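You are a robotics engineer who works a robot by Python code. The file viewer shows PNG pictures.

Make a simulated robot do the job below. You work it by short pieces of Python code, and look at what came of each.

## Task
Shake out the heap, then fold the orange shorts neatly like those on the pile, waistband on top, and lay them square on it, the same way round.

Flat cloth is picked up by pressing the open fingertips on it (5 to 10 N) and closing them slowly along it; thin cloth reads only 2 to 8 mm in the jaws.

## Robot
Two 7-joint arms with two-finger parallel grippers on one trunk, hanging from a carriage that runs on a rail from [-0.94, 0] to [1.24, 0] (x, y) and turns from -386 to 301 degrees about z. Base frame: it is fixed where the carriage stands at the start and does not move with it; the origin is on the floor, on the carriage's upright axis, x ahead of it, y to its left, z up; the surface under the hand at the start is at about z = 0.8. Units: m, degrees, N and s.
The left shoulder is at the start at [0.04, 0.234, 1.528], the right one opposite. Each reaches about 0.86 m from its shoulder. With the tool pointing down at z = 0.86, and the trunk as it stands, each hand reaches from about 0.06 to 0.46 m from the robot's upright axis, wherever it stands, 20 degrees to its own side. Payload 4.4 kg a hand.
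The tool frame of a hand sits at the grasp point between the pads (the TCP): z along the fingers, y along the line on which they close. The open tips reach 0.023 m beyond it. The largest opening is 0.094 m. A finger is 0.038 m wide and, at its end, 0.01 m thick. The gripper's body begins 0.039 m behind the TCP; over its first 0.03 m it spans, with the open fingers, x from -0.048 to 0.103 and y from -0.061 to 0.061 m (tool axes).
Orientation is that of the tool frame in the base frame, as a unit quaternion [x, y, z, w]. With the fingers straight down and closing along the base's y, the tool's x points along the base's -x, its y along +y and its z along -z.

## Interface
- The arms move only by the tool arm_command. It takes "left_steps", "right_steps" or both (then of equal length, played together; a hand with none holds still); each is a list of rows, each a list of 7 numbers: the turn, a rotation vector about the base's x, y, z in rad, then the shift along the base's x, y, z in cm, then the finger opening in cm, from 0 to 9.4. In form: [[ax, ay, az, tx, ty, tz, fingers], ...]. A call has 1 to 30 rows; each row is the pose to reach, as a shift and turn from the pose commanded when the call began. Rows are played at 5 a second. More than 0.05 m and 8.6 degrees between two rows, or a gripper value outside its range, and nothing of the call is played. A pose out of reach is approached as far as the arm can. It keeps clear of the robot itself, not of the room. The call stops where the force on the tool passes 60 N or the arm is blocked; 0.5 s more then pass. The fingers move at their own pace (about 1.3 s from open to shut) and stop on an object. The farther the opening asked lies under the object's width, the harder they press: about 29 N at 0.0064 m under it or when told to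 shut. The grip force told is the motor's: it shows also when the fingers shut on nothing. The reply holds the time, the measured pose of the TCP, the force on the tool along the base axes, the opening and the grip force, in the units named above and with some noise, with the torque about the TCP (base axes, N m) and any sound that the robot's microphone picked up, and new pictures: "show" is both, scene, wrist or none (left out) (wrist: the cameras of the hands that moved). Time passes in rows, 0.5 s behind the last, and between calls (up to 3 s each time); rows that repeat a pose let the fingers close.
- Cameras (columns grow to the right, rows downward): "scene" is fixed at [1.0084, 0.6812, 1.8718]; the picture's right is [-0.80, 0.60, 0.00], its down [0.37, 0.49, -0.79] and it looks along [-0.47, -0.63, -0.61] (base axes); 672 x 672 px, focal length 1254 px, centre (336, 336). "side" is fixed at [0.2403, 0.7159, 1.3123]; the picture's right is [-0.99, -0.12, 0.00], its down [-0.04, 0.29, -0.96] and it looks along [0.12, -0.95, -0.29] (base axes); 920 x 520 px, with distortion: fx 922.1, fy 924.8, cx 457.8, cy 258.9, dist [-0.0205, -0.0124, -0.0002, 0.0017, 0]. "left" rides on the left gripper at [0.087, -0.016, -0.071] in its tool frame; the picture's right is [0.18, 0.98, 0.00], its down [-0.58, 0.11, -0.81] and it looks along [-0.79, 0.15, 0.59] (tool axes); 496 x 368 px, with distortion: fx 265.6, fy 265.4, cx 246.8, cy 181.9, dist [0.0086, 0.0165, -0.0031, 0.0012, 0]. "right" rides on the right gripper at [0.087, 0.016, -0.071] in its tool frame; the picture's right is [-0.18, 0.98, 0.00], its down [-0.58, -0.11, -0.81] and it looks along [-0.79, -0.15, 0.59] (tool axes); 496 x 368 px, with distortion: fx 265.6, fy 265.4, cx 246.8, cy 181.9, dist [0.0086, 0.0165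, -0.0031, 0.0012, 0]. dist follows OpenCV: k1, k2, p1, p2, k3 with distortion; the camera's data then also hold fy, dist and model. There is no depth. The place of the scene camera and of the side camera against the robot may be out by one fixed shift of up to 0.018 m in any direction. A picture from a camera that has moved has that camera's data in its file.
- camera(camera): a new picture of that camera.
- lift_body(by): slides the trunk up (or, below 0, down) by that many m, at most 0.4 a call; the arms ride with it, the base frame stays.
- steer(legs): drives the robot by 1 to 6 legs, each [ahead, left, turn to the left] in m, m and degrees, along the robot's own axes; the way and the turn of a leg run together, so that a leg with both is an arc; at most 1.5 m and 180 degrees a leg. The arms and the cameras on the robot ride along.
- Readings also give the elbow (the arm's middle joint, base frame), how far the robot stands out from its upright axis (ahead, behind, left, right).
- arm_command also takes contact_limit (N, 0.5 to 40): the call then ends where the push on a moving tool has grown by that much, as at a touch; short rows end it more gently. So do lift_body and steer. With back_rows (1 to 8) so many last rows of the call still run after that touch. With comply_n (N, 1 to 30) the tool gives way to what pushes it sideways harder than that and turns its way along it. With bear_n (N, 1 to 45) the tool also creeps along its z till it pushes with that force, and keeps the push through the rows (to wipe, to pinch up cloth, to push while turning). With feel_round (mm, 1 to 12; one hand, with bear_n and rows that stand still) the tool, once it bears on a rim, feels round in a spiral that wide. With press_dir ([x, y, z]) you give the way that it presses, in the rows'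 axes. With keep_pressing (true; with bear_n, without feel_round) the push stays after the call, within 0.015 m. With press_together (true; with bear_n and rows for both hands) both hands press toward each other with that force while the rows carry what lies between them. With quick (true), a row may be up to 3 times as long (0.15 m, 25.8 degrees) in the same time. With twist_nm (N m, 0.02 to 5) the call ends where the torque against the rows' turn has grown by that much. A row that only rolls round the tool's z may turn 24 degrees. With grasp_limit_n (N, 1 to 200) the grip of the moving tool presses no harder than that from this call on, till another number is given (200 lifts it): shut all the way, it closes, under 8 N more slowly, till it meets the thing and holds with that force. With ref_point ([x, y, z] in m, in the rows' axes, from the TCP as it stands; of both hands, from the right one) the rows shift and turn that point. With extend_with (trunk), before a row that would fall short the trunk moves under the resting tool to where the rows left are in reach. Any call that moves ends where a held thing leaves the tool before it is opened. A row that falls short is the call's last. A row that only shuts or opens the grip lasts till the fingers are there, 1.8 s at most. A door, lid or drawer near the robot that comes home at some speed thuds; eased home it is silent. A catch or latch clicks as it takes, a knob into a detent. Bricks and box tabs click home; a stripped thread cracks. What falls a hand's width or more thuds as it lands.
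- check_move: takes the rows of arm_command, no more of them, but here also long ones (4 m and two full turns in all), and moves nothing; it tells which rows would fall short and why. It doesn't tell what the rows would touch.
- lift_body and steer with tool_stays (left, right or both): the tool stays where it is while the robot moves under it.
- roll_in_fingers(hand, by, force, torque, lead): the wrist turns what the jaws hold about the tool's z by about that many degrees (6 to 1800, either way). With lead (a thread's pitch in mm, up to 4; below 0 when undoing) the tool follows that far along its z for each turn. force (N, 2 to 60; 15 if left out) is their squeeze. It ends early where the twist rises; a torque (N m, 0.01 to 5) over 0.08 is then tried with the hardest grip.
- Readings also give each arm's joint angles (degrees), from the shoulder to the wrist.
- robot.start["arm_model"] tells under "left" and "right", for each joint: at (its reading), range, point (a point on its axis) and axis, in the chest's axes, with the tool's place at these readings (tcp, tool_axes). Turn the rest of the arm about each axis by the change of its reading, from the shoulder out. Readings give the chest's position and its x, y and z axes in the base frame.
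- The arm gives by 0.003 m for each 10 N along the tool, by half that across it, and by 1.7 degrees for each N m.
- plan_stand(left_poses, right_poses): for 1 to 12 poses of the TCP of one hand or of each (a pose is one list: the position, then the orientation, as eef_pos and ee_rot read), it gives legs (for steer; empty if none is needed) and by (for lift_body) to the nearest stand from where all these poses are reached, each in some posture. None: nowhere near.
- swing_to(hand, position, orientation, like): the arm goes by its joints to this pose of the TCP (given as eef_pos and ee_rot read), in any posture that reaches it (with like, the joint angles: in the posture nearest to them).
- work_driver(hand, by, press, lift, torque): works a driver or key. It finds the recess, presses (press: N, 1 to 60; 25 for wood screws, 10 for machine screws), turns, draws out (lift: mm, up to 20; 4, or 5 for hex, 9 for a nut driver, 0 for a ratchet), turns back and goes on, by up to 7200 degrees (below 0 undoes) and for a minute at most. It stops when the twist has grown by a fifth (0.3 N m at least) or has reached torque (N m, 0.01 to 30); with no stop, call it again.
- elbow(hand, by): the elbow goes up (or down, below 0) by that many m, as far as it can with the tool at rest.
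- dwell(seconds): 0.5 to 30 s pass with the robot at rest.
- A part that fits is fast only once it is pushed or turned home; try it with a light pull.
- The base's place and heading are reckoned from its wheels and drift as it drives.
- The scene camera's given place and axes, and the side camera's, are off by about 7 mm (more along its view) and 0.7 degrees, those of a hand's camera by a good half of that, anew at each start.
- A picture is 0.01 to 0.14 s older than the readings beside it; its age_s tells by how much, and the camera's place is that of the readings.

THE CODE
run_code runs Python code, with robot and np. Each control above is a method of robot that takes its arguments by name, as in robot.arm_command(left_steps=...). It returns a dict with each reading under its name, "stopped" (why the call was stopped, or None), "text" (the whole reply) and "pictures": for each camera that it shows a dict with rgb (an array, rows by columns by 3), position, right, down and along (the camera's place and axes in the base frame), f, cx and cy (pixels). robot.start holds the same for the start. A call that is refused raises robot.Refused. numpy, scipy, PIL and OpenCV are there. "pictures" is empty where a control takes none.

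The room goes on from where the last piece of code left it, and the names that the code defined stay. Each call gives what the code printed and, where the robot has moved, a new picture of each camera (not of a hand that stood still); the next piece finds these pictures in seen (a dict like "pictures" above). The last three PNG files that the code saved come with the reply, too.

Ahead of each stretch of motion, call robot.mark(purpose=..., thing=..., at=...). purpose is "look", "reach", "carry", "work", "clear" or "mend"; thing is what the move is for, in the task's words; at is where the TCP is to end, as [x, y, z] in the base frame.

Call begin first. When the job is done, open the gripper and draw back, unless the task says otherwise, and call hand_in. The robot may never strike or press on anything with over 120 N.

Request:
begin()

```text
The code runs in /workdir/runs/start0.
time: 0.0
left_eef_pos: [0.4805, -0.0693, 1.1325]
left_ee_rot: [0.0, 1.0, 0.0, 0.0]
left_force: [0.0, 0.0, 0.0]
left_moment: [0.0, 0.0, 0.0]
left_grip_width: 0.0938
left_grip_force: 0.2
left_joint angles: [56.1, 4.2, -81.4, 78.1, 55.8, -88.1, 71.9]
left_elbow: [0.355, 0.231, 1.323]
right_eef_pos: [0.3201, -0.467, 1.0935]
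right_ee_rot: [-0.001, 1.0, 0.0, -0.001]
right_force: [0.0, 0.0, 0.0]
right_moment: [0.0, 0.0, 0.0]
right_grip_width: 0.0938
right_grip_force: 0.1
right_joint angles: [-13.0, 67.1, -16.0, 109.9, 57.3, -72.2, 25.7]
right_elbow: [0.035, -0.576, 1.372]
trunk travel left (down, up): [-0.665, 0.105]
robot x, y, heading: [0.0001, -0.0017, 0.1]
stands out: [0.53, 0.09, 0.3, 0.66]
chest position: [-0.0, -0.0, 1.5282]
chest axes: [[1.0, 0.0, 0.0], [0.0, 1.0, 0.0], [0.0, 0.0, 1.0]]
at 0 s; pictures: scene, right, left, side
```

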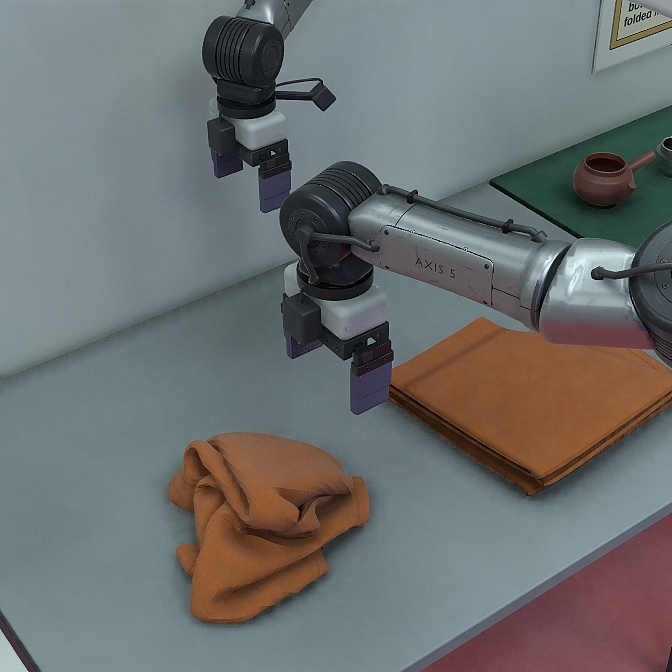

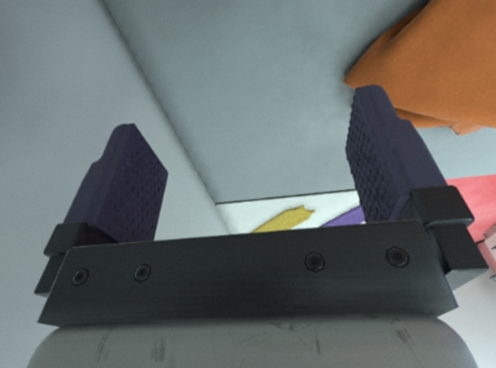

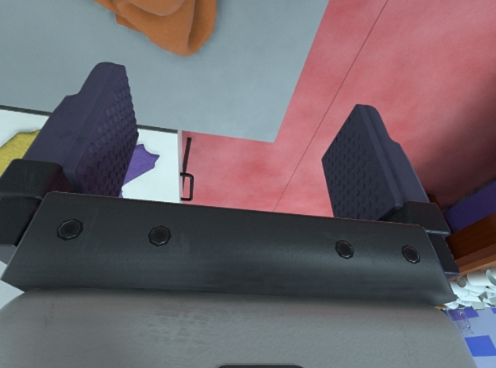

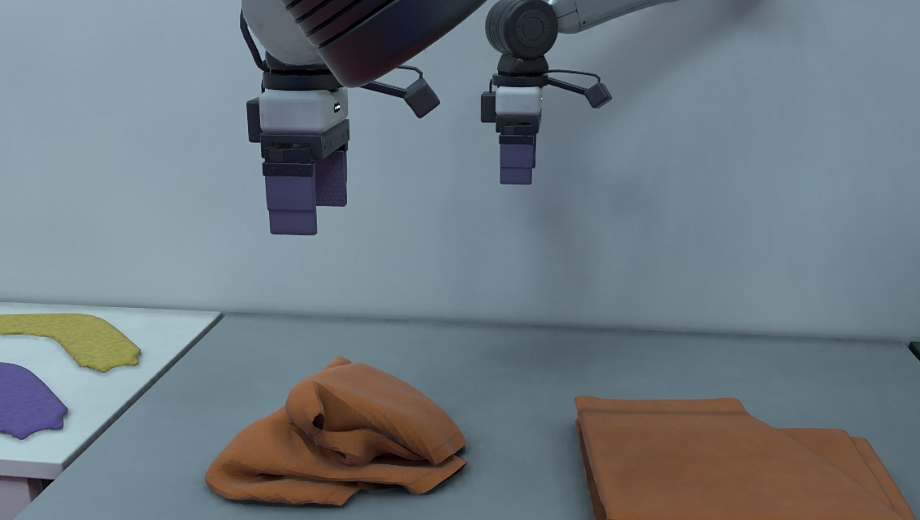

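```python
import numpy as np, cv2
from PIL import Image
print(robot.start.keys())
for k,v in robot.start['pictures'].items():
    print(k,{a:(b if a!='rgb' else b.shape) for a,b in v.items()})
print(robot.start['arm_model'])
print(robot.start['text'])
P=robot.start['pictures']
def up(img,box,s,name):
    x0,y0,x1,y1=box
    c=img[y0:y1,x0:x1]
    c=cv2.resize(c,None,fx=s,fy=s,interpolation=cv2.INTER_CUBIC)
    Image.fromarray(c).save(name)
up(P['scene']['rgb'],(140,400,400,650),4,'a.png')
up(P['scene']['rgb'],(370,290,672,520),4,'b.png')
up(P['side']['rgb'],(180,330,920,520),2,'c.png')
```

```text
dict_keys(['stopped', 'text', 'time', 'left_eef_pos', 'left_ee_rot', 'left_force', 'left_moment', 'left_grip_width', 'left_grip_force', 'left_joint angles', 'left_elbow', 'right_eef_pos', 'right_ee_rot', 'right_force', 'right_moment', 'right_grip_width', 'right_grip_force', 'right_joint angles', 'right_elbow', 'trunk travel left (down, up)', 'robot x, y, heading', 'stands out', 'chest position', 'chest axes', 'pictures', 'arm_model'])
scene {'position': array([1.0084, 0.6812, 1.8718]), 'right': array([-0.8027,  0.5963,  0.    ]), 'down': array([ 0.3656,  0.4921, -0.7901]), 'along': array([-0.4712, -0.6342, -0.613 ]), 'f': 1254.0, 'cx': 336.0, 'cy': 336.0, 'age_s': 0.03, 'rgb': (672, 672, 3)}
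right {'position': array([ 0.2329, -0.4508,  1.1656]), 'right': array([ 0.1826,  0.9832, -0.0016]), 'down': array([ 0.5828, -0.1069,  0.8056]), 'along': array([ 0.7919, -0.148 , -0.5924]), 'f': 265.6, 'cx': 246.8, 'cy': 181.9, 'fy': 265.4, 'dist': array([ 0.0086,  0.0165, -0.0031,  0.0012,  0.    ]), 'model': 'radial', 'age_s': 0.046, 'rgb': (368, 496, 3)}
left {'position': array([ 0.3943, -0.0862,  1.2034]), 'right': array([-1.850e-01,  9.827e-01, -5.000e-04]), 'down': array([0.5815, 0.11  , 0.8061]), 'along': array([ 0.7923,  0.1488, -0.5918]), 'f': 265.6, 'cx': 246.8, 'cy': 181.9, 'fy': 265.4, 'dist': array([ 0.0086,  0.0165, -0.0031,  0.0012,  0.    ]), 'model': 'radial', 'age_s': 0.021, 'rgb': (368, 496, 3)}
side {'position': array([0.2403, 0.7159, 1.3123]), 'right': array([-0.9922, -0.125 ,  0.    ]), 'down': array([-0.0364,  0.2888, -0.9567]), 'along': array([ 0.1196, -0.9492, -0.2911]), 'f': 922.1, 'cx': 457.8, 'cy': 258.9, 'fy': 924.8, 'dist': array([-0.0205, -0.0124, -0.0002,  0.0017,  0.    ]), 'model': 'radial', 'age_s': 0.034, 'rgb': (520, 920, 3)}
{'left': {'at': [56.13, 4.24, -81.38, 78.12, 55.85, -88.13, 71.87], 'range': [[-66.0, 170.0], [-23.0, 147.0], [-147.0, 147.0], [2.0, 144.0], [-164.0, 164.0], [-115.0, 115.0], [-172.0, 172.0]], 'point': [[0.04, 0.1614, 0.0], [0.04, 0.2343, 0.0], [0.133, 0.2427, -0.0624], [0.3546, 0.2312, -0.2055], [0.4115, 0.1409, -0.2264], [0.4805, -0.0693, -0.2336], [0.4805, -0.0693, -0.2886]], 'axis': [[0.0, -1.0, 0.0], [0.5573, 0.0, 0.8303], [-0.828, -0.074, 0.5558], [-0.5418, -0.1495, -0.8271], [-0.3116, 0.9496, 0.0325], [-0.9501, -0.3118, -0.0001], [-0.0001, 0.0, 1.0]], 'slides': [False, False, False, False, False, False, False], 'tcp': [0.4805, -0.0693, -0.3956], 'tool_axes': [[-1.0, -0.0006, -0.0001], [-0.0006, 1.0, 0.0], [0.0001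, 0.0, -1.0]]}, 'right': {'at': [-13.01, 67.07, -16.0, 109.9, 57.26, -72.21, 25.74], 'range': [[-66.0, 170.0], [-23.0, 147.0], [-147.0, 147.0], [2.0, 144.0], [-164.0, 164.0], [-115.0, 115.0], [-172.0, 172.0]], 'point': [[0.04, -0.1614, 0.0], [0.04, -0.2344, 0.0], [0.0301, -0.3378, -0.0426], [0.0347, -0.5759, -0.1567], [0.1307, -0.5587, -0.2047], [0.3203, -0.4669, -0.2726], [0.3202, -0.467, -0.3276]], 'axis': [[0.0, -1.0, 0.0], [-0.9743, 0.0, 0.2251], [-0.0877, -0.921, -0.3796], [0.4679, -0.3745, 0.8005], [0.8568, 0.4144, -0.3069], [0.4354, -0.9002, -0.0001], [-0.0014, -0.0006, -1.0]], 'slides': [False, False, False, False, False, False, False], 'tcp': [0.3201, -0.467, -0.4346], 'tool_axes': [[-1.0, -0.0012, 0.0014], [-0.0012, 1.0, -0.0006], [-0.0014, -0.0006, -1.0]]}}
time: 0.0
left_eef_pos: [0.4805, -0.0693, 1.1325]
left_ee_rot: [0.0, 1.0, 0.0, 0.0]
left_force: [0.0, 0.0, 0.0]
left_moment: [0.0, 0.0, 0.0]
left_grip_width: 0.0938
left_grip_force: 0.2
left_joint angles: [56.1, 4.2, -81.4, 78.1, 55.8, -88.1, 71.9]
left_elbow: [0.355, 0.231, 1.323]
right_eef_pos: [0.3201, -0.467, 1.0935]
right_ee_rot: [-0.001, 1.0, 0.0, -0.001]
right_force: [0.0, 0.0, 0.0]
right_moment: [0.0, 0.0, 0.0]
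right_grip_width: 0.0938
right_grip_force: 0.1
right_joint angles: [-13.0, 67.1, -16.0, 109.9, 57.3, -72.2, 25.7]
right_elbow: [0.035, -0.576, 1.372]
trunk travel left (down, up): [-0.665, 0.105]
robot x, y, heading: [0.0001, -0.0017, 0.1]
stands out: [0.53, 0.09, 0.3, 0.66]
chest position: [-0.0, -0.0, 1.5282]
chest axes: [[1.0, 0.0, 0.0], [0.0, 1.0, 0.0], [0.0, 0.0, 1.0]]
at 0 s; pictures: a.png, b.png, c.png
```

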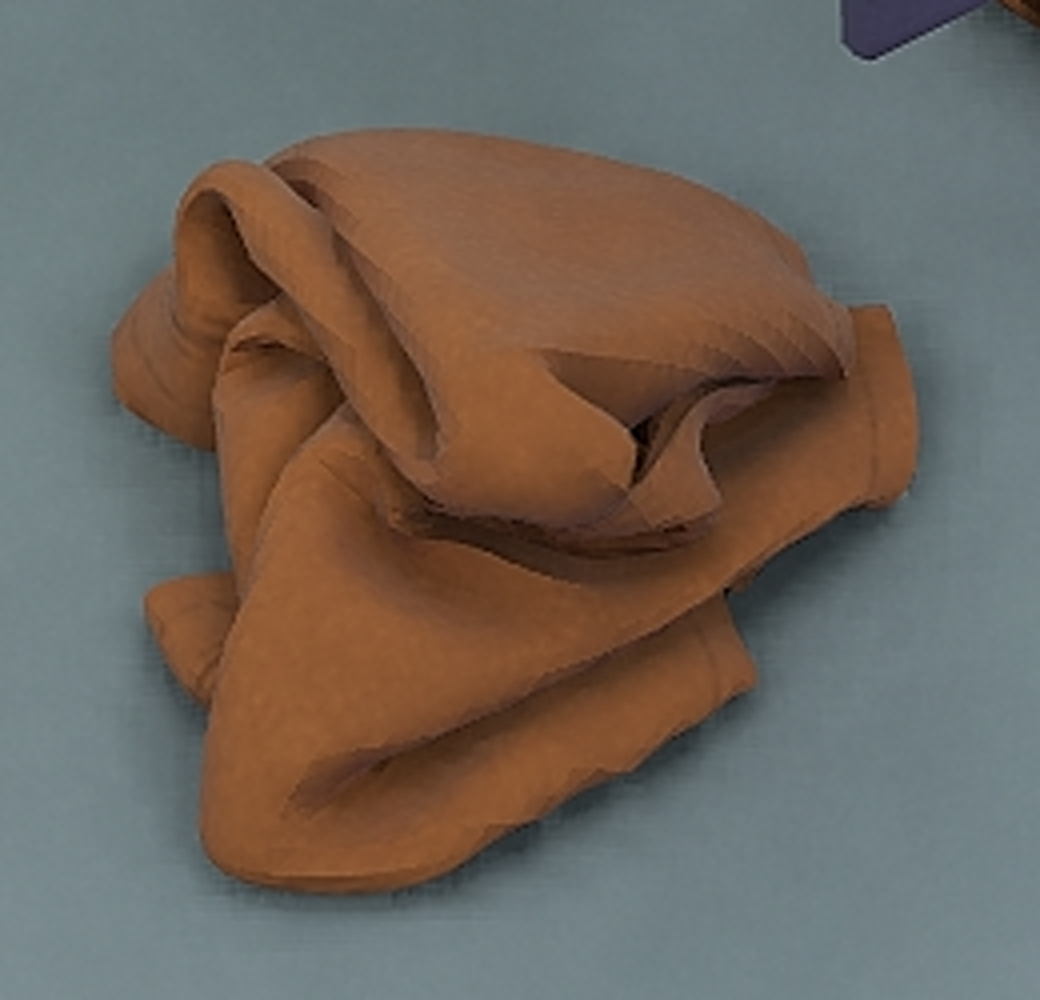

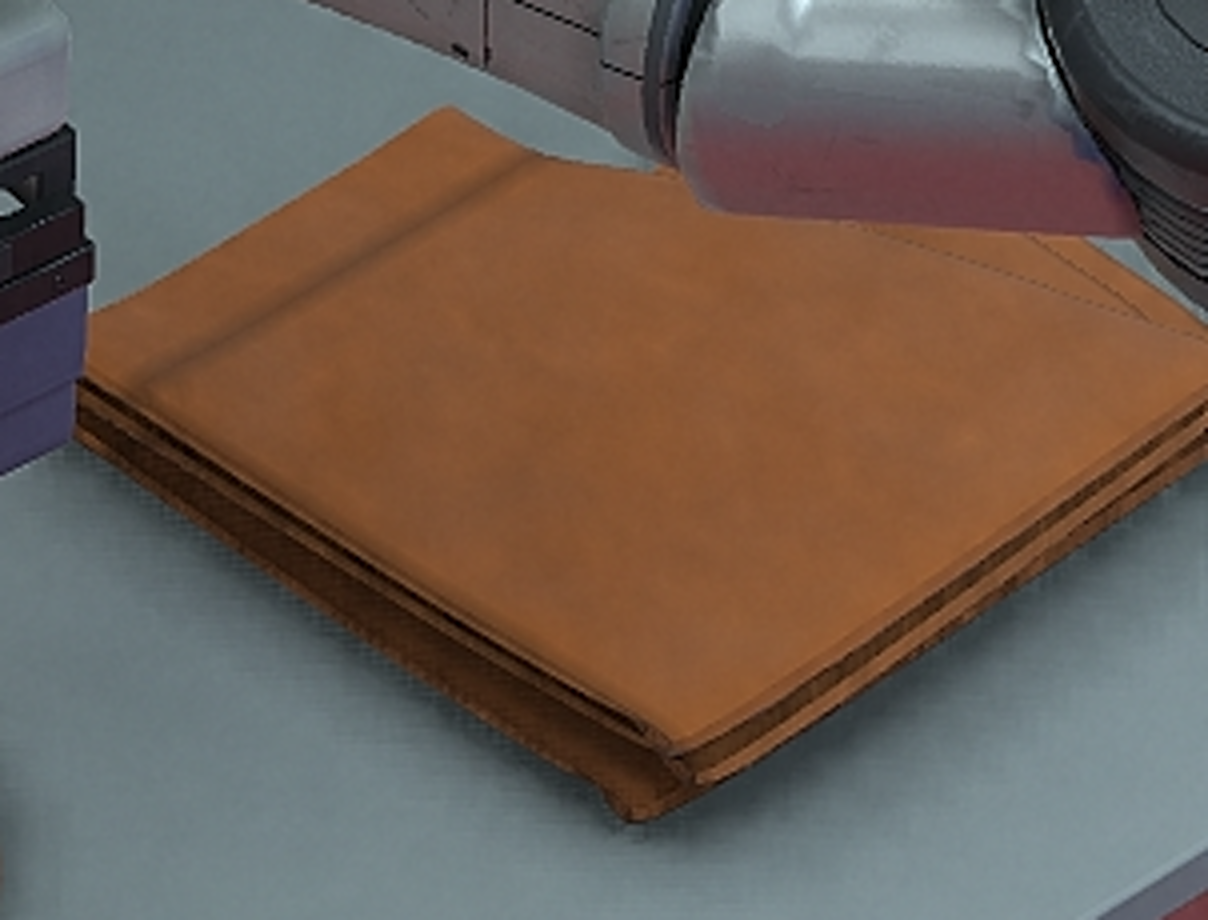

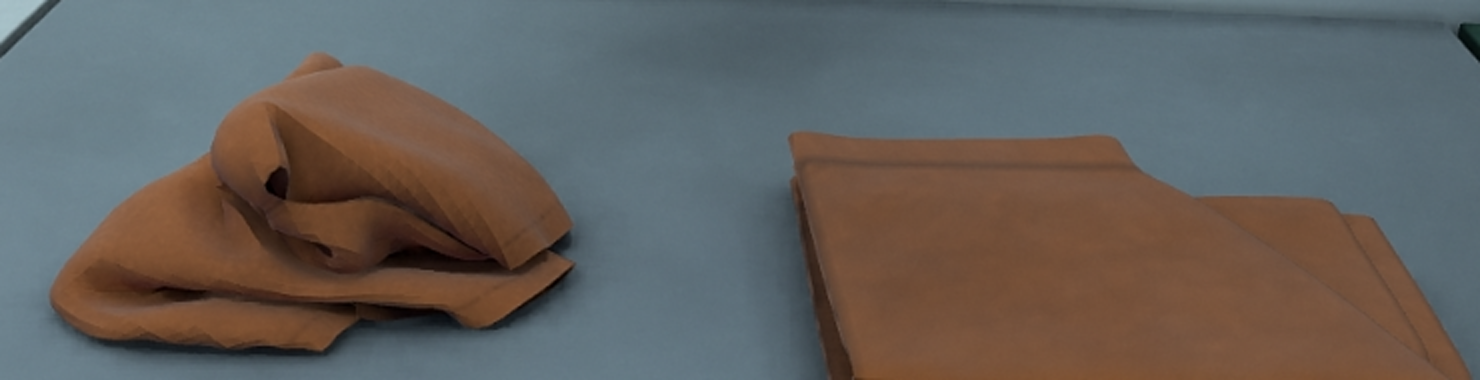

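```python
def proj(cam,X):
    X=np.asarray(X,float); d=X-cam['position']
    x=d@cam['right']; y=d@cam['down']; z=d@cam['along']
    x=x/z;y=y/z
    if 'dist' in cam:
        k1,k2,p1,p2,k3=cam['dist']; r2=x*x+y*y
        f=1+k1*r2+k2*r2**2+k3*r2**3
        x,y=x*f+2*p1*x*y+p2*(r2+2*x*x), y*f+p1*(r2+2*y*y)+2*p2*x*y
    return np.stack([cam['f']*x+cam['cx'],cam.get('fy',cam['f'])*y+cam['cy']],-1),z
def ray(cam,uv):
    u,v=uv
    if 'dist' in cam:
        K=np.array([[cam['f'],0,cam['cx']],[0,cam.get('fy',cam['f']),cam['cy']],[0,0,1]])
        x,y=cv2.undistortPoints(np.array([[[u,v]]],float),K,np.array(cam['dist'],float))[0,0]
    else:
        x=(u-cam['cx'])/cam['f']; y=(v-cam['cy'])/cam['f']
    d=x*cam['right']+y*cam['down']+cam['along']
    return d/np.linalg.norm(d)
def onz(cam,uv,z):
    d=ray(cam,uv); t=(z-cam['position'][2])/d[2]
    return cam['position']+t*d
def tri(*obs):
    A=np.zeros((3,3));b=np.zeros(3)
    for cam,uv in obs:
        d=ray(cam,uv); M=np.eye(3)-np.outer(d,d); A+=M; b+=M@cam['position']
    X=np.linalg.solve(A,b)
    err=[np.linalg.norm(np.cross(X-cam['position'],ray(cam,uv))) for cam,uv in obs]
    return X,np.round(err,4)
def ortho(cam,z=0.8,xr=(-0.4,0.8),yr=(-0.8,0.1),s=900,grid=0.1,name=None):
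    # picture: right = -x (as seen from the robot's front side y>0), down = +y
    W=int((xr[1]-xr[0])*s);H=int((yr[1]-yr[0])*s)
    xs=xr[1]-np.arange(W)/s; ys=yr[0]+np.arange(H)/s
    X,Y=np.meshgrid(xs,ys)
    Pts=np.stack([X,Y,np.full_like(X,z)],-1)
    uv,zz=proj(cam,Pts)
    uv[zz<0.01]=-10
    im=cv2.remap(cam['rgb'],uv[...,0].astype(np.float32),uv[...,1].astype(np.float32),cv2.INTER_CUBIC)
    im=np.ascontiguousarray(im)
    if grid:
        ov=im.copy()
        for gx in np.arange(np.ceil(xr[0]/grid),np.floor(xr[1]/grid)+1)*grid:
            u=int(round((xr[1]-gx)*s)); cv2.line(ov,(u,0),(u,H),(255,255,255),1)
        for gy in np.arange(np.ceil(yr[0]/grid),np.floor(yr[1]/grid)+1)*grid:
            v=int(round((gy-yr[0])*s)); cv2.line(ov,(0,v),(W,v),(255,255,255),1)
        im=cv2.addWeighted(ov,0.3,im,0.7,0)
        for gx in np.arange(np.ceil(xr[0]/grid),np.floor(xr[1]/grid)+1)*grid:
            u=int(round((xr[1]-gx)*s)); cv2.putText(im,'%.2f'%gx,(u+2,12),0,0.4,(255,255,0),1)
        for gy in np.arange(np.ceil(yr[0]/grid),np.floor(yr[1]/grid)+1)*grid:
            v=int(round((gy-yr[0])*s)); cv2.putText(im,'%.2f'%gy,(2,v-2),0,0.4,(255,255,0),1)
    if name: Image.fromarray(im).save(name)
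    return im
ortho(P['scene'],xr=(-0.5,0.9),yr=(-0.9,0.2),s=800,name='a.png')
ortho(P['side'],xr=(-0.5,0.9),yr=(-0.9,0.2),s=800,name='b.png')
print(tri((P['scene'],(482,317)),(P['side'],(737,398))))
print(tri((P['scene'],(329,570)),(P['side'],(342,505))))
print(tri((P['scene'],(362,477)),(P['side'],(467,462))))
```

```text
(array([ 0.04043707, -0.2907291 ,  0.84935176]), array([0.0015, 0.0015]))
(array([ 0.45532579, -0.07663066,  0.81046701]), array([0.0037, 0.0037]))
(array([ 0.33971474, -0.16745802,  0.81612488]), array([0.0033, 0.0033]))
at 0 s; pictures: a.png, b.png
```

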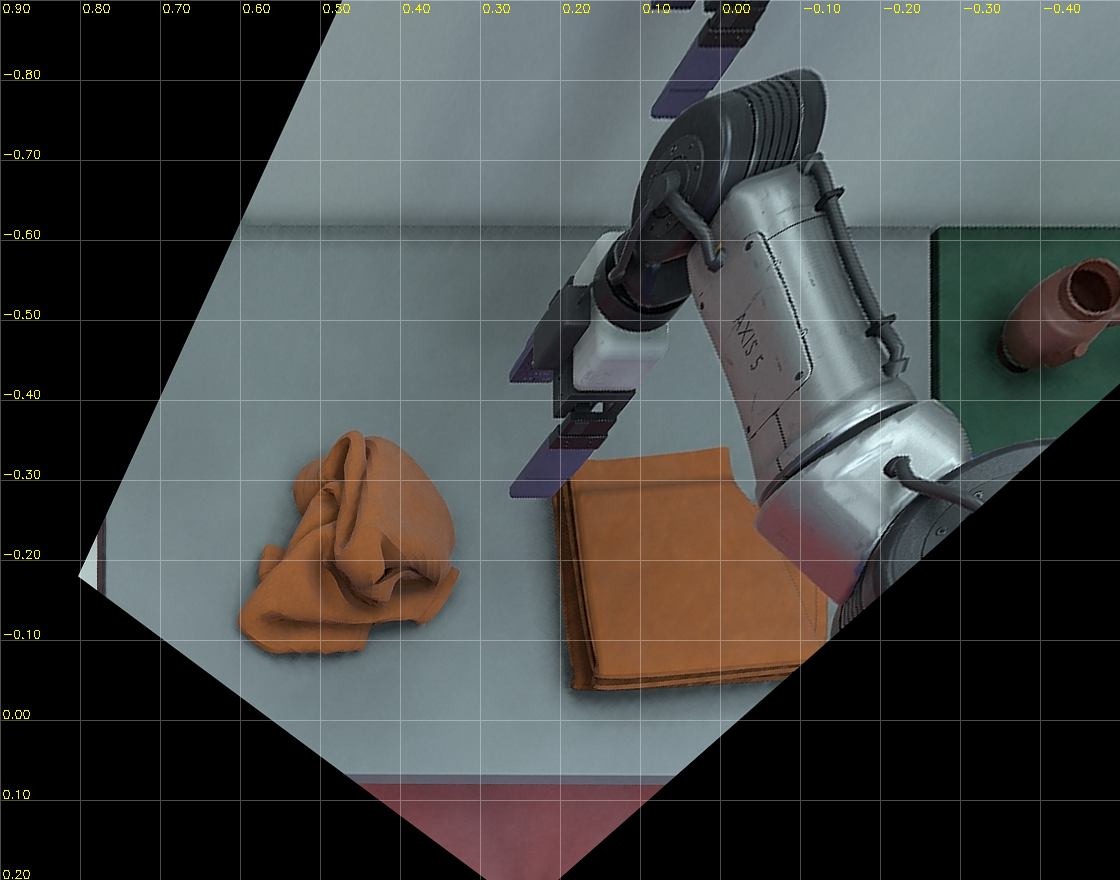

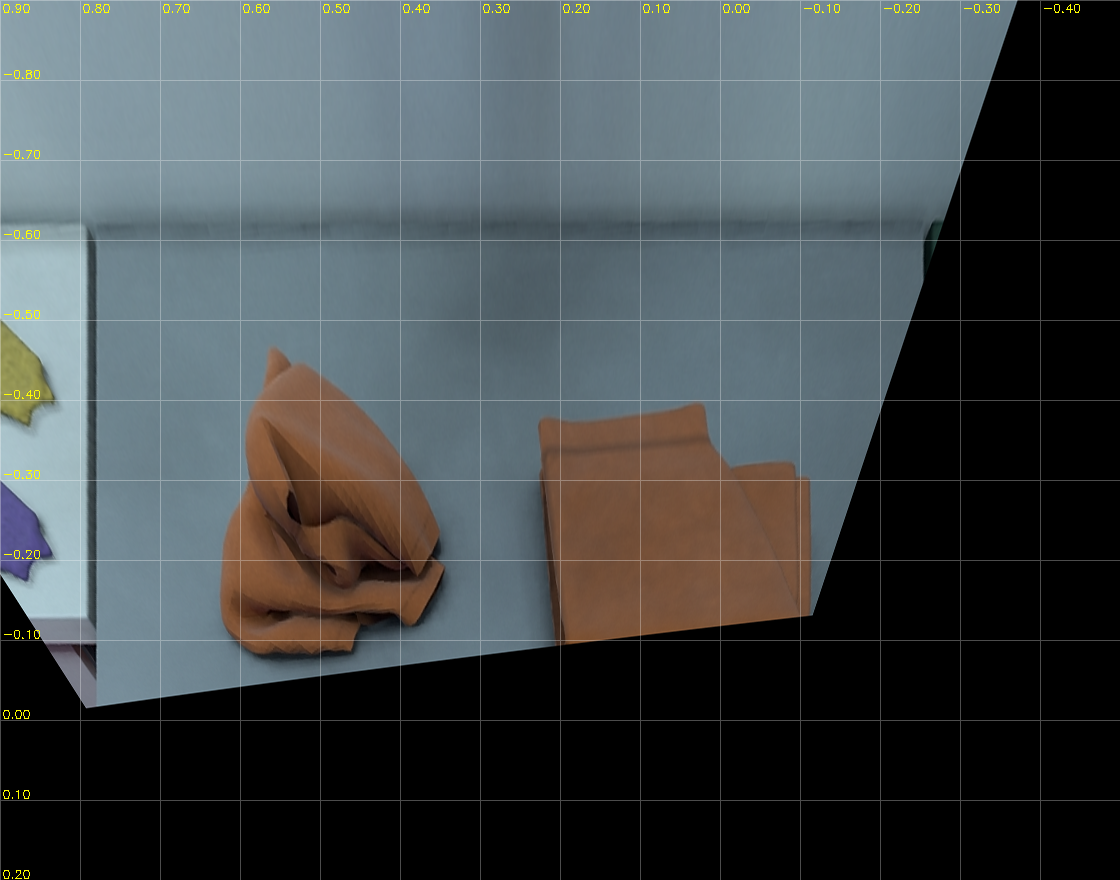

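```python
def avg(camname,n=8):
    ims=[];c=None
    for i in range(n):
        r=robot.camera(camera=camname)
        c=r['pictures'][camname]; ims.append(c['rgb'].astype(np.float32))
    c=dict(c); c['rgb']=np.clip(np.mean(ims,0),0,255).astype(np.uint8); c['f32']=np.mean(ims,0)
    return c,r
def enh(img,box,s,name=None,gain=1.6,sharp=1.0):
    x0,y0,x1,y1=box
    c=img[y0:y1,x0:x1].astype(np.float32)
    c=cv2.resize(c,None,fx=s,fy=s,interpolation=cv2.INTER_CUBIC)
    b=cv2.GaussianBlur(c,(0,0),s*2.0)
    c=(c+sharp*(c-b))*gain
    c=np.clip(c,0,255).astype(np.uint8)
    if name: Image.fromarray(c).save(name)
    return c
sc,r=avg('scene'); print(r['text'])
sd,r=avg('side'); print(r['text'])
enh(sc['f32'],(150,410,390,640),5,'a.png')
enh(sc['f32'],(370,300,672,510),4,'b.png')
enh(sd['f32'],(190,340,480,520),5,'c.png')
```

```text
taken
taken
at 0 s; pictures: a.png, b.png, c.png
```

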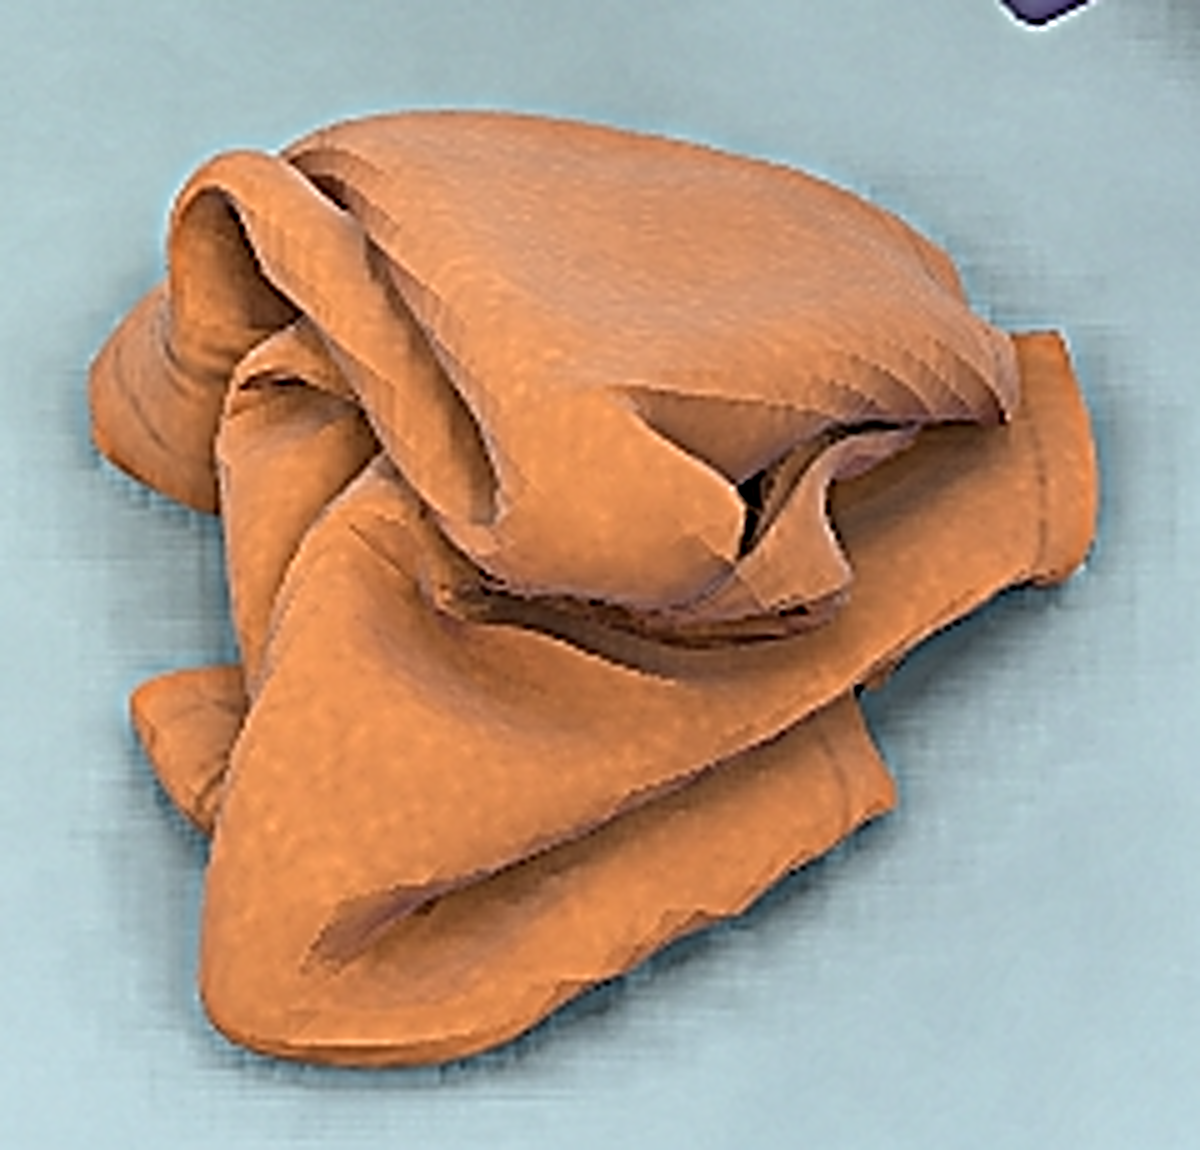

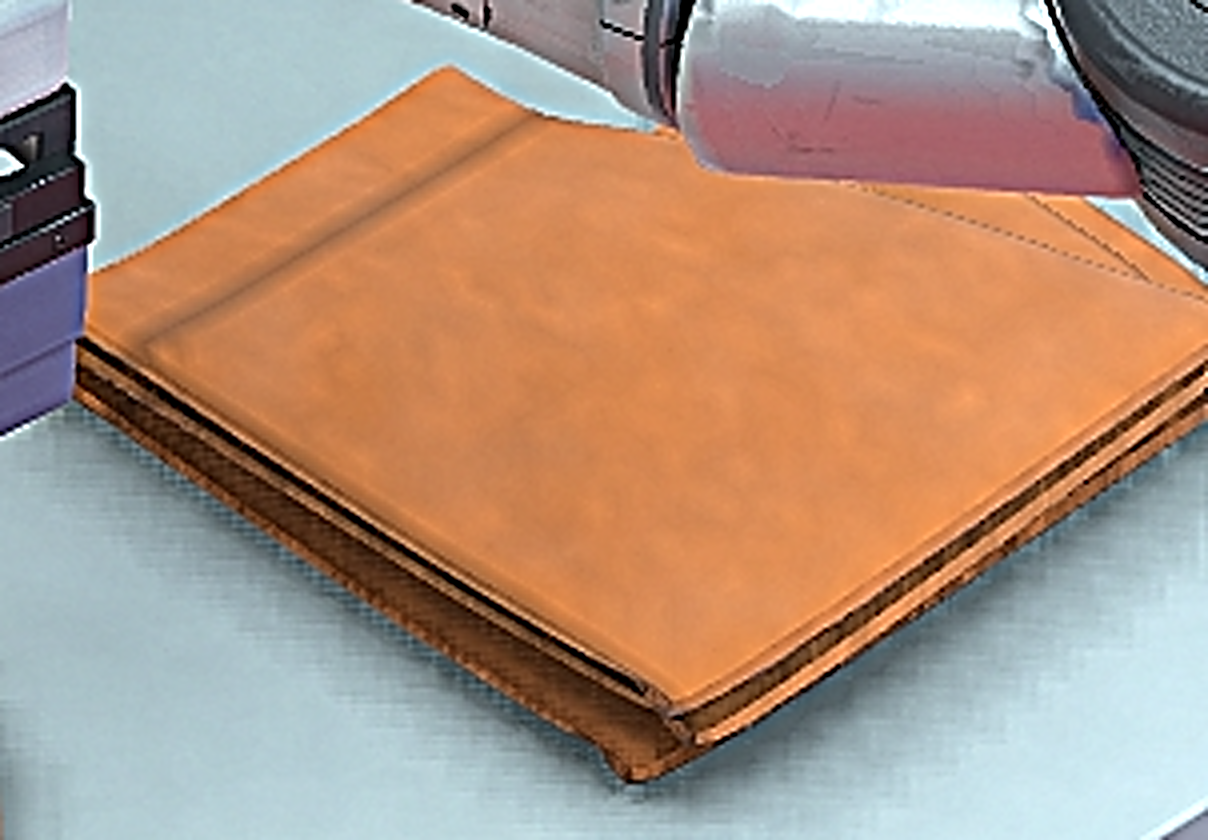

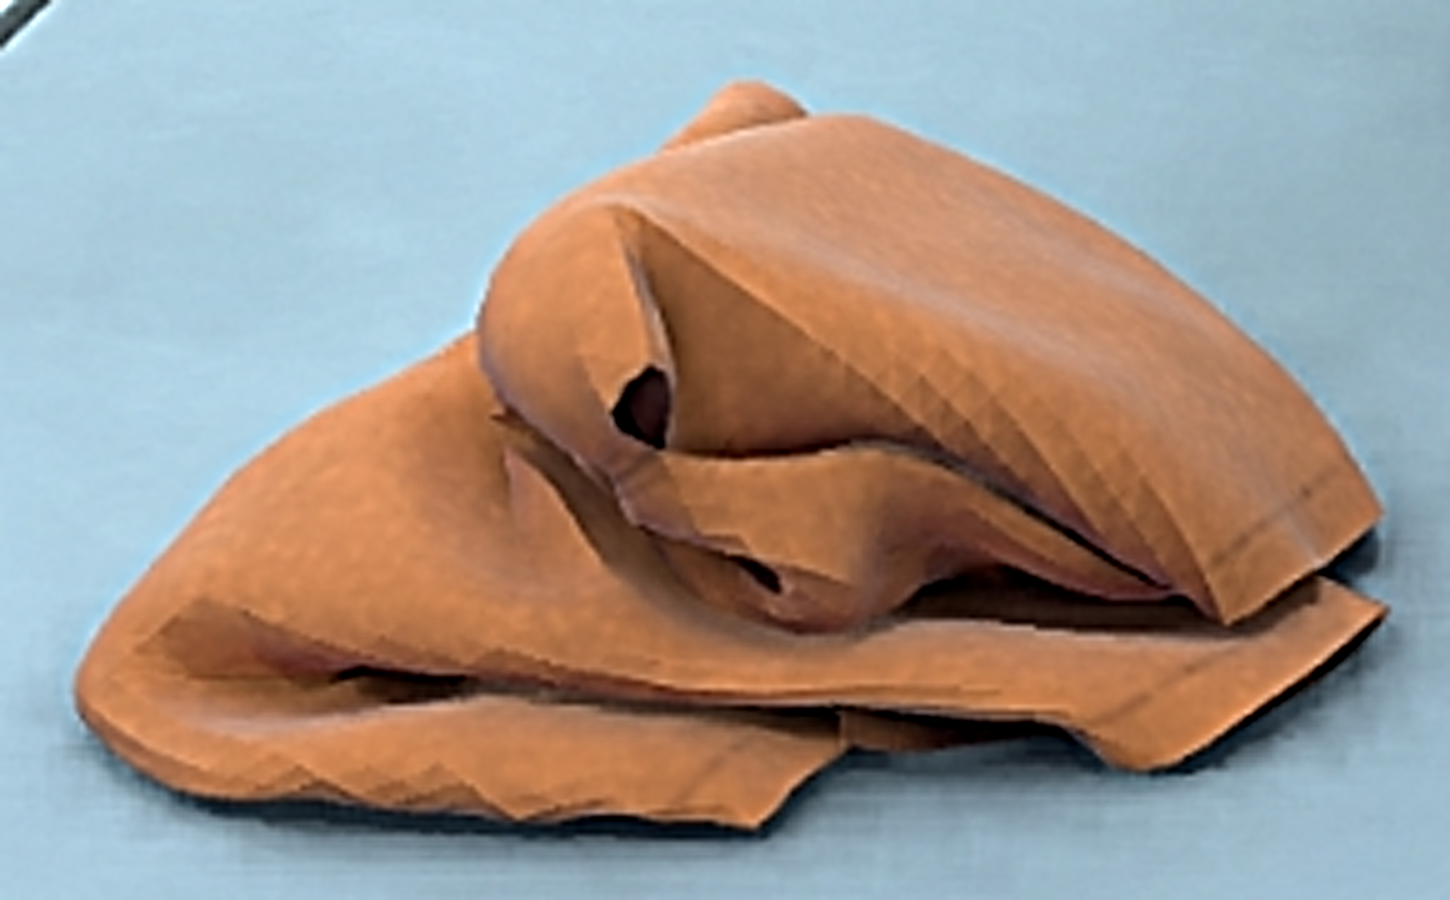

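```python
from scipy.spatial.transform import Rotation as Rot, Slerp
S={'r':robot.start}
def upd(r):
    if 'left_eef_pos' in r: S['r']=r
    return r
def pose(h):
    r=S['r']; return np.array(r[h+'_eef_pos'],float),Rot.from_quat(r[h+'_ee_rot'])
def grip(h): return S['r'][h+'_grip_width']
def Rxz(xd,zd=(0,0,-1)):
    z=np.array(zd,float); z/=np.linalg.norm(z)
    x=np.array(xd,float); x=x-z*(x@z); x/=np.linalg.norm(x)
    return Rot.from_matrix(np.stack([x,np.cross(z,x),z],1))
def Rdown(deg):  # tool x (camera side) points along this heading
    a=np.radians(deg); return Rxz((np.cos(a),np.sin(a),0))
def brief(r):
    out=[]
    for k in ['time','stopped','left_eef_pos','left_ee_rot','left_force','left_grip_width','left_grip_force','left_joint angles','left_elbow','right_eef_pos','right_ee_rot','right_force','right_grip_width','right_grip_force','right_joint angles','right_elbow','robot x, y, heading','chest position','stands out']:
        if k in r: out.append(f"{k}: {r[k]}")
    print('\n'.join(out))
def PL(p,R): return list(map(float,p))+list(map(float,R.as_quat()))
print(robot.plan_stand(left_poses=[PL((0.75,-0.5,0.83),Rdown(90)),PL((0.65,-0.0,0.83),Rdown(90))],right_poses=[PL((0.2,-0.5,0.83),Rdown(90)),PL((0.3,0.0,0.83),Rdown(90))]))
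help(robot.steer); help(robot.mark); help(robot.check_move)
```

```text
{'stopped': None, 'text': 'legs: [[0.4496, 0.0002, 0.0], [0.0, 0.0, -90.0]]\nby: -0.2', 'legs': [[0.4496, 0.0002, 0.0], [0.0, 0.0, -90.0]], 'by': -0.2, 'pictures': {}}
Help on function call in module __main__:

call(**given)

Help on function call in module __main__:

call(**given)

Help on function call in module __main__:

call(**given)
at 0 s; pictures: scene, side
```

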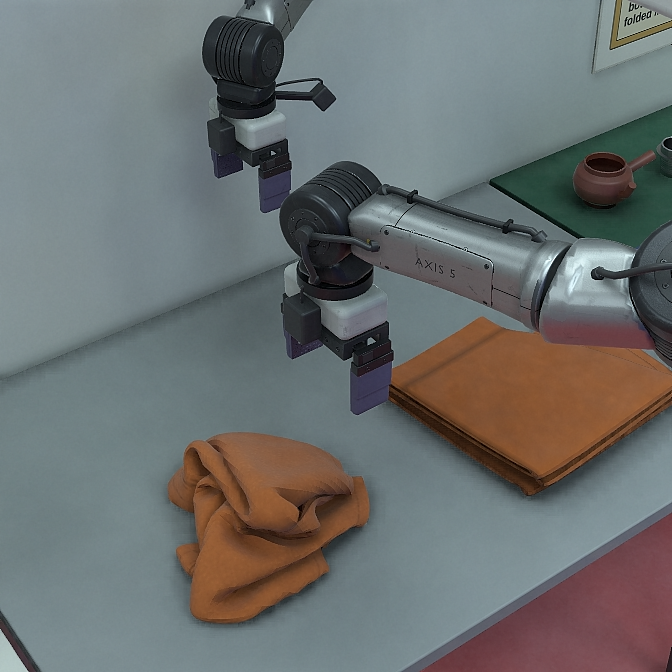

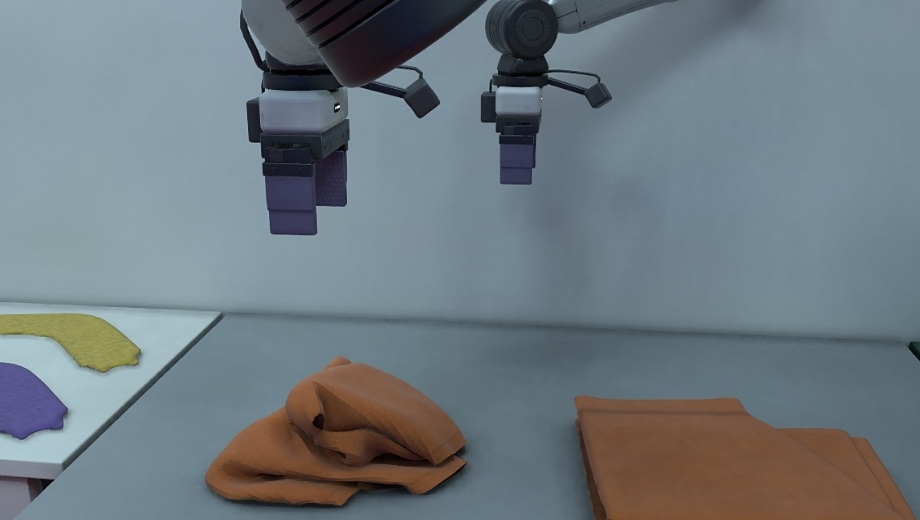

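```python
def path_rows(h,wps,n=None,vmax=0.04,wmax=7.5,ease=True,start=None):
    """wps: list of (p,R,g[m]); returns list of absolute (p,R,g) samples"""
    p0,R0=pose(h) if start is None else start[:2]
    g0=G[h] if start is None else start[2]
    pts=[(p0,R0,g0)]
    for p,R,g in wps:
        pts.append((np.array(p,float) if p is not None else pts[-1][0],R if R is not None else pts[-1][1],g if g is not None else pts[-1][2]))
    cost=[max(np.linalg.norm(b[0]-a[0])/vmax,np.degrees((b[1]*a[1].inv()).magnitude())/wmax,1e-3) for a,b in zip(pts[:-1],pts[1:])]
    T=np.concatenate([[0],np.cumsum(cost)])
    need=int(np.ceil(T[-1]*(1.15 if ease else 1.0)))+ (1 if ease else 0)
    if n is None: return max(need,1)
    u=np.arange(1,n+1)/n
    if ease and n>=4:
        # trapezoid speed
        w=np.ones(n); k=2 if n>=8 else 1
        for i in range(k): w[i]=w[-1-i]=(i+1)/(k+1)
        u=np.cumsum(w)/w.sum()
    t=np.clip(u*T[-1],0,T[-1])
    sl=Slerp(T,Rot.concatenate([q[1] for q in pts]))
    Pp=np.array([q[0] for q in pts]); Gg=np.array([q[2] for q in pts])
    return [(np.array([np.interp(tt,T,Pp[:,k]) for k in range(3)]),sl(tt),float(np.interp(tt,T,Gg))) for tt in t]
def to_rows(h,samples,base=None):
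    p0,R0=pose(h) if base is None else base
    return [list(map(float,(R*R0.inv()).as_rotvec()))+list(map(float,(p-p0)*100))+[float(np.clip(g*100,0,9.4))] for p,R,g in samples]
G={'left':0.094,'right':0.094}
def plan(left=None,right=None,n=None,**kw):
    hs={h:w for h,w in (('left',left),('right',right)) if w is not None}
    if n is None: n=max(path_rows(h,w,**kw) for h,w in hs.items())
    return {h:path_rows(h,w,n=n,**kw) for h,w in hs.items()}
def check(pl):
    n=len(next(iter(pl.values())))
    idx=list(range(n)) if n<=30 else list(np.linspace(0,n-1,30).round().astype(int))
    r=robot.check_move(**{h+'_steps':to_rows(h,[s[i] for i in idx]) for h,s in pl.items()})
    print(r['text']); return r
def play(pl,quiet=False,**kw):
    n=len(next(iter(pl.values()))); r=None
    nch=int(np.ceil(n/30)); cuts=np.linspace(0,n,nch+1).round().astype(int)
    for a,b in zip(cuts[:-1],cuts[1:]):
        r=upd(robot.arm_command(**{h+'_steps':to_rows(h,s[a:b]) for h,s in pl.items()},**kw))
        for h,s in pl.items(): G[h]=s[b-1][2]
        if r['stopped']: break
    if not quiet: print(r['text'])
    return r
pl=plan(left=[((0.24,0.19,1.03),Rdown(90),0.094)],right=[((0.24,-0.17,1.05),Rdown(-90),0.094)])
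print(len(pl['left'])); check(pl)
```

```text
15
every row is in reach
at 0 s; pictures: scene, side
```

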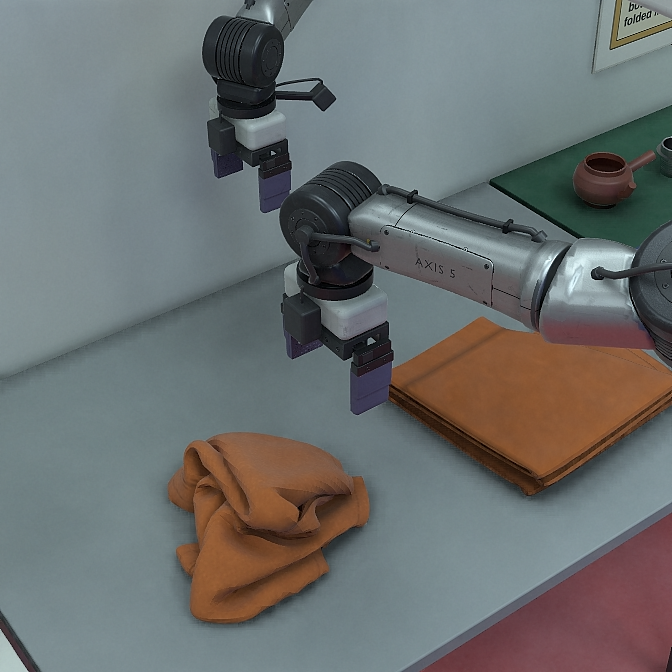

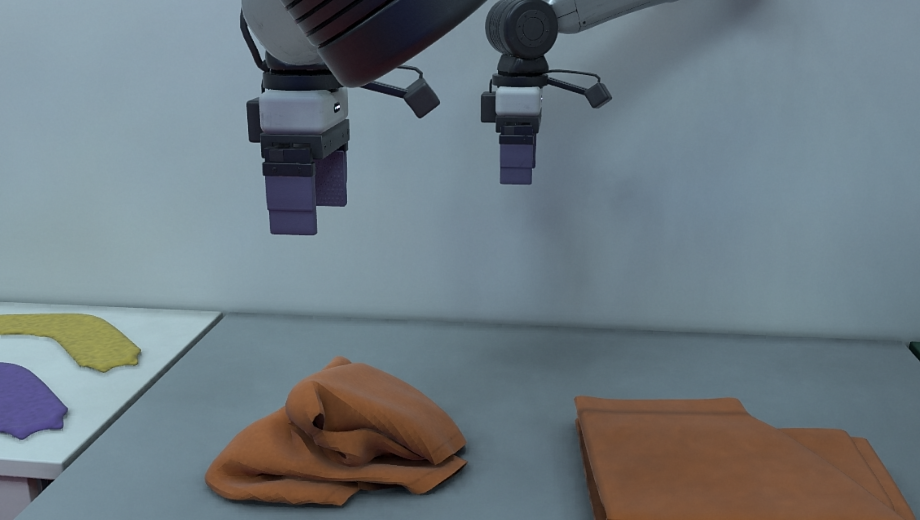

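```python
robot.mark(purpose='reach',thing='heap of orange shorts',at=[0.64,-0.24,1.03])
r=play(pl)
sc1,_=avg('scene',4); L1,_=avg('left',4); R1,_=avg('right',4)
enh(sc1['f32'],(370,290,672,510),4,'a.png',gain=1.4)
enh(L1['f32'],(0,0,496,260),2.5,'b.png',gain=1.2,sharp=0.5)
enh(R1['f32'],(0,0,496,260),2.5,'c.png',gain=1.2,sharp=0.5)
```

```text
time: 3.5
left_eef_pos: [0.2394, 0.1902, 1.0302]
left_ee_rot: [0.708, 0.706, 0.002, 0.002]
left_force: [2.4, 0.1, 0.3]
left_moment: [0.16, 0.41, -0.13]
left_grip_width: 0.0938
left_grip_force: 0.0
left_joint angles: [51.6, 45.4, -115.6, 122.9, 33.6, -67.5, 6.4]
left_elbow: [0.253, 0.481, 1.341]
right_eef_pos: [0.2397, -0.1702, 1.0502]
right_ee_rot: [-0.707, 0.708, 0.0, -0.001]
right_force: [0.6, 0.5, -0.6]
right_moment: [-0.09, 0.19, -0.05]
right_grip_width: 0.0938
right_grip_force: 0.0
right_joint angles: [7.3, 41.4, -59.8, 125.5, 26.1, -91.4, -24.1]
right_elbow: [0.094, -0.462, 1.233]
left joints allow a turn about the tool's z of: [200.0, -260.0]
right joints allow a turn about the tool's z of: [200.0, -200.0]
trunk travel left (down, up): [-0.665, 0.105]
robot x, y, heading: [0.0001, -0.0017, 0.1]
stands out: [0.33, 0.09, 0.56, 0.54]
chest position: [0.0, -0.0001, 1.5273]
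chest axes: [[1.0, 0.0, 0.0], [0.0, 1.0, -0.0001], [0.0, 0.0001, 1.0]]
at 4 s; pictures: scene, right, left, side, a.png, b.png, c.png
```

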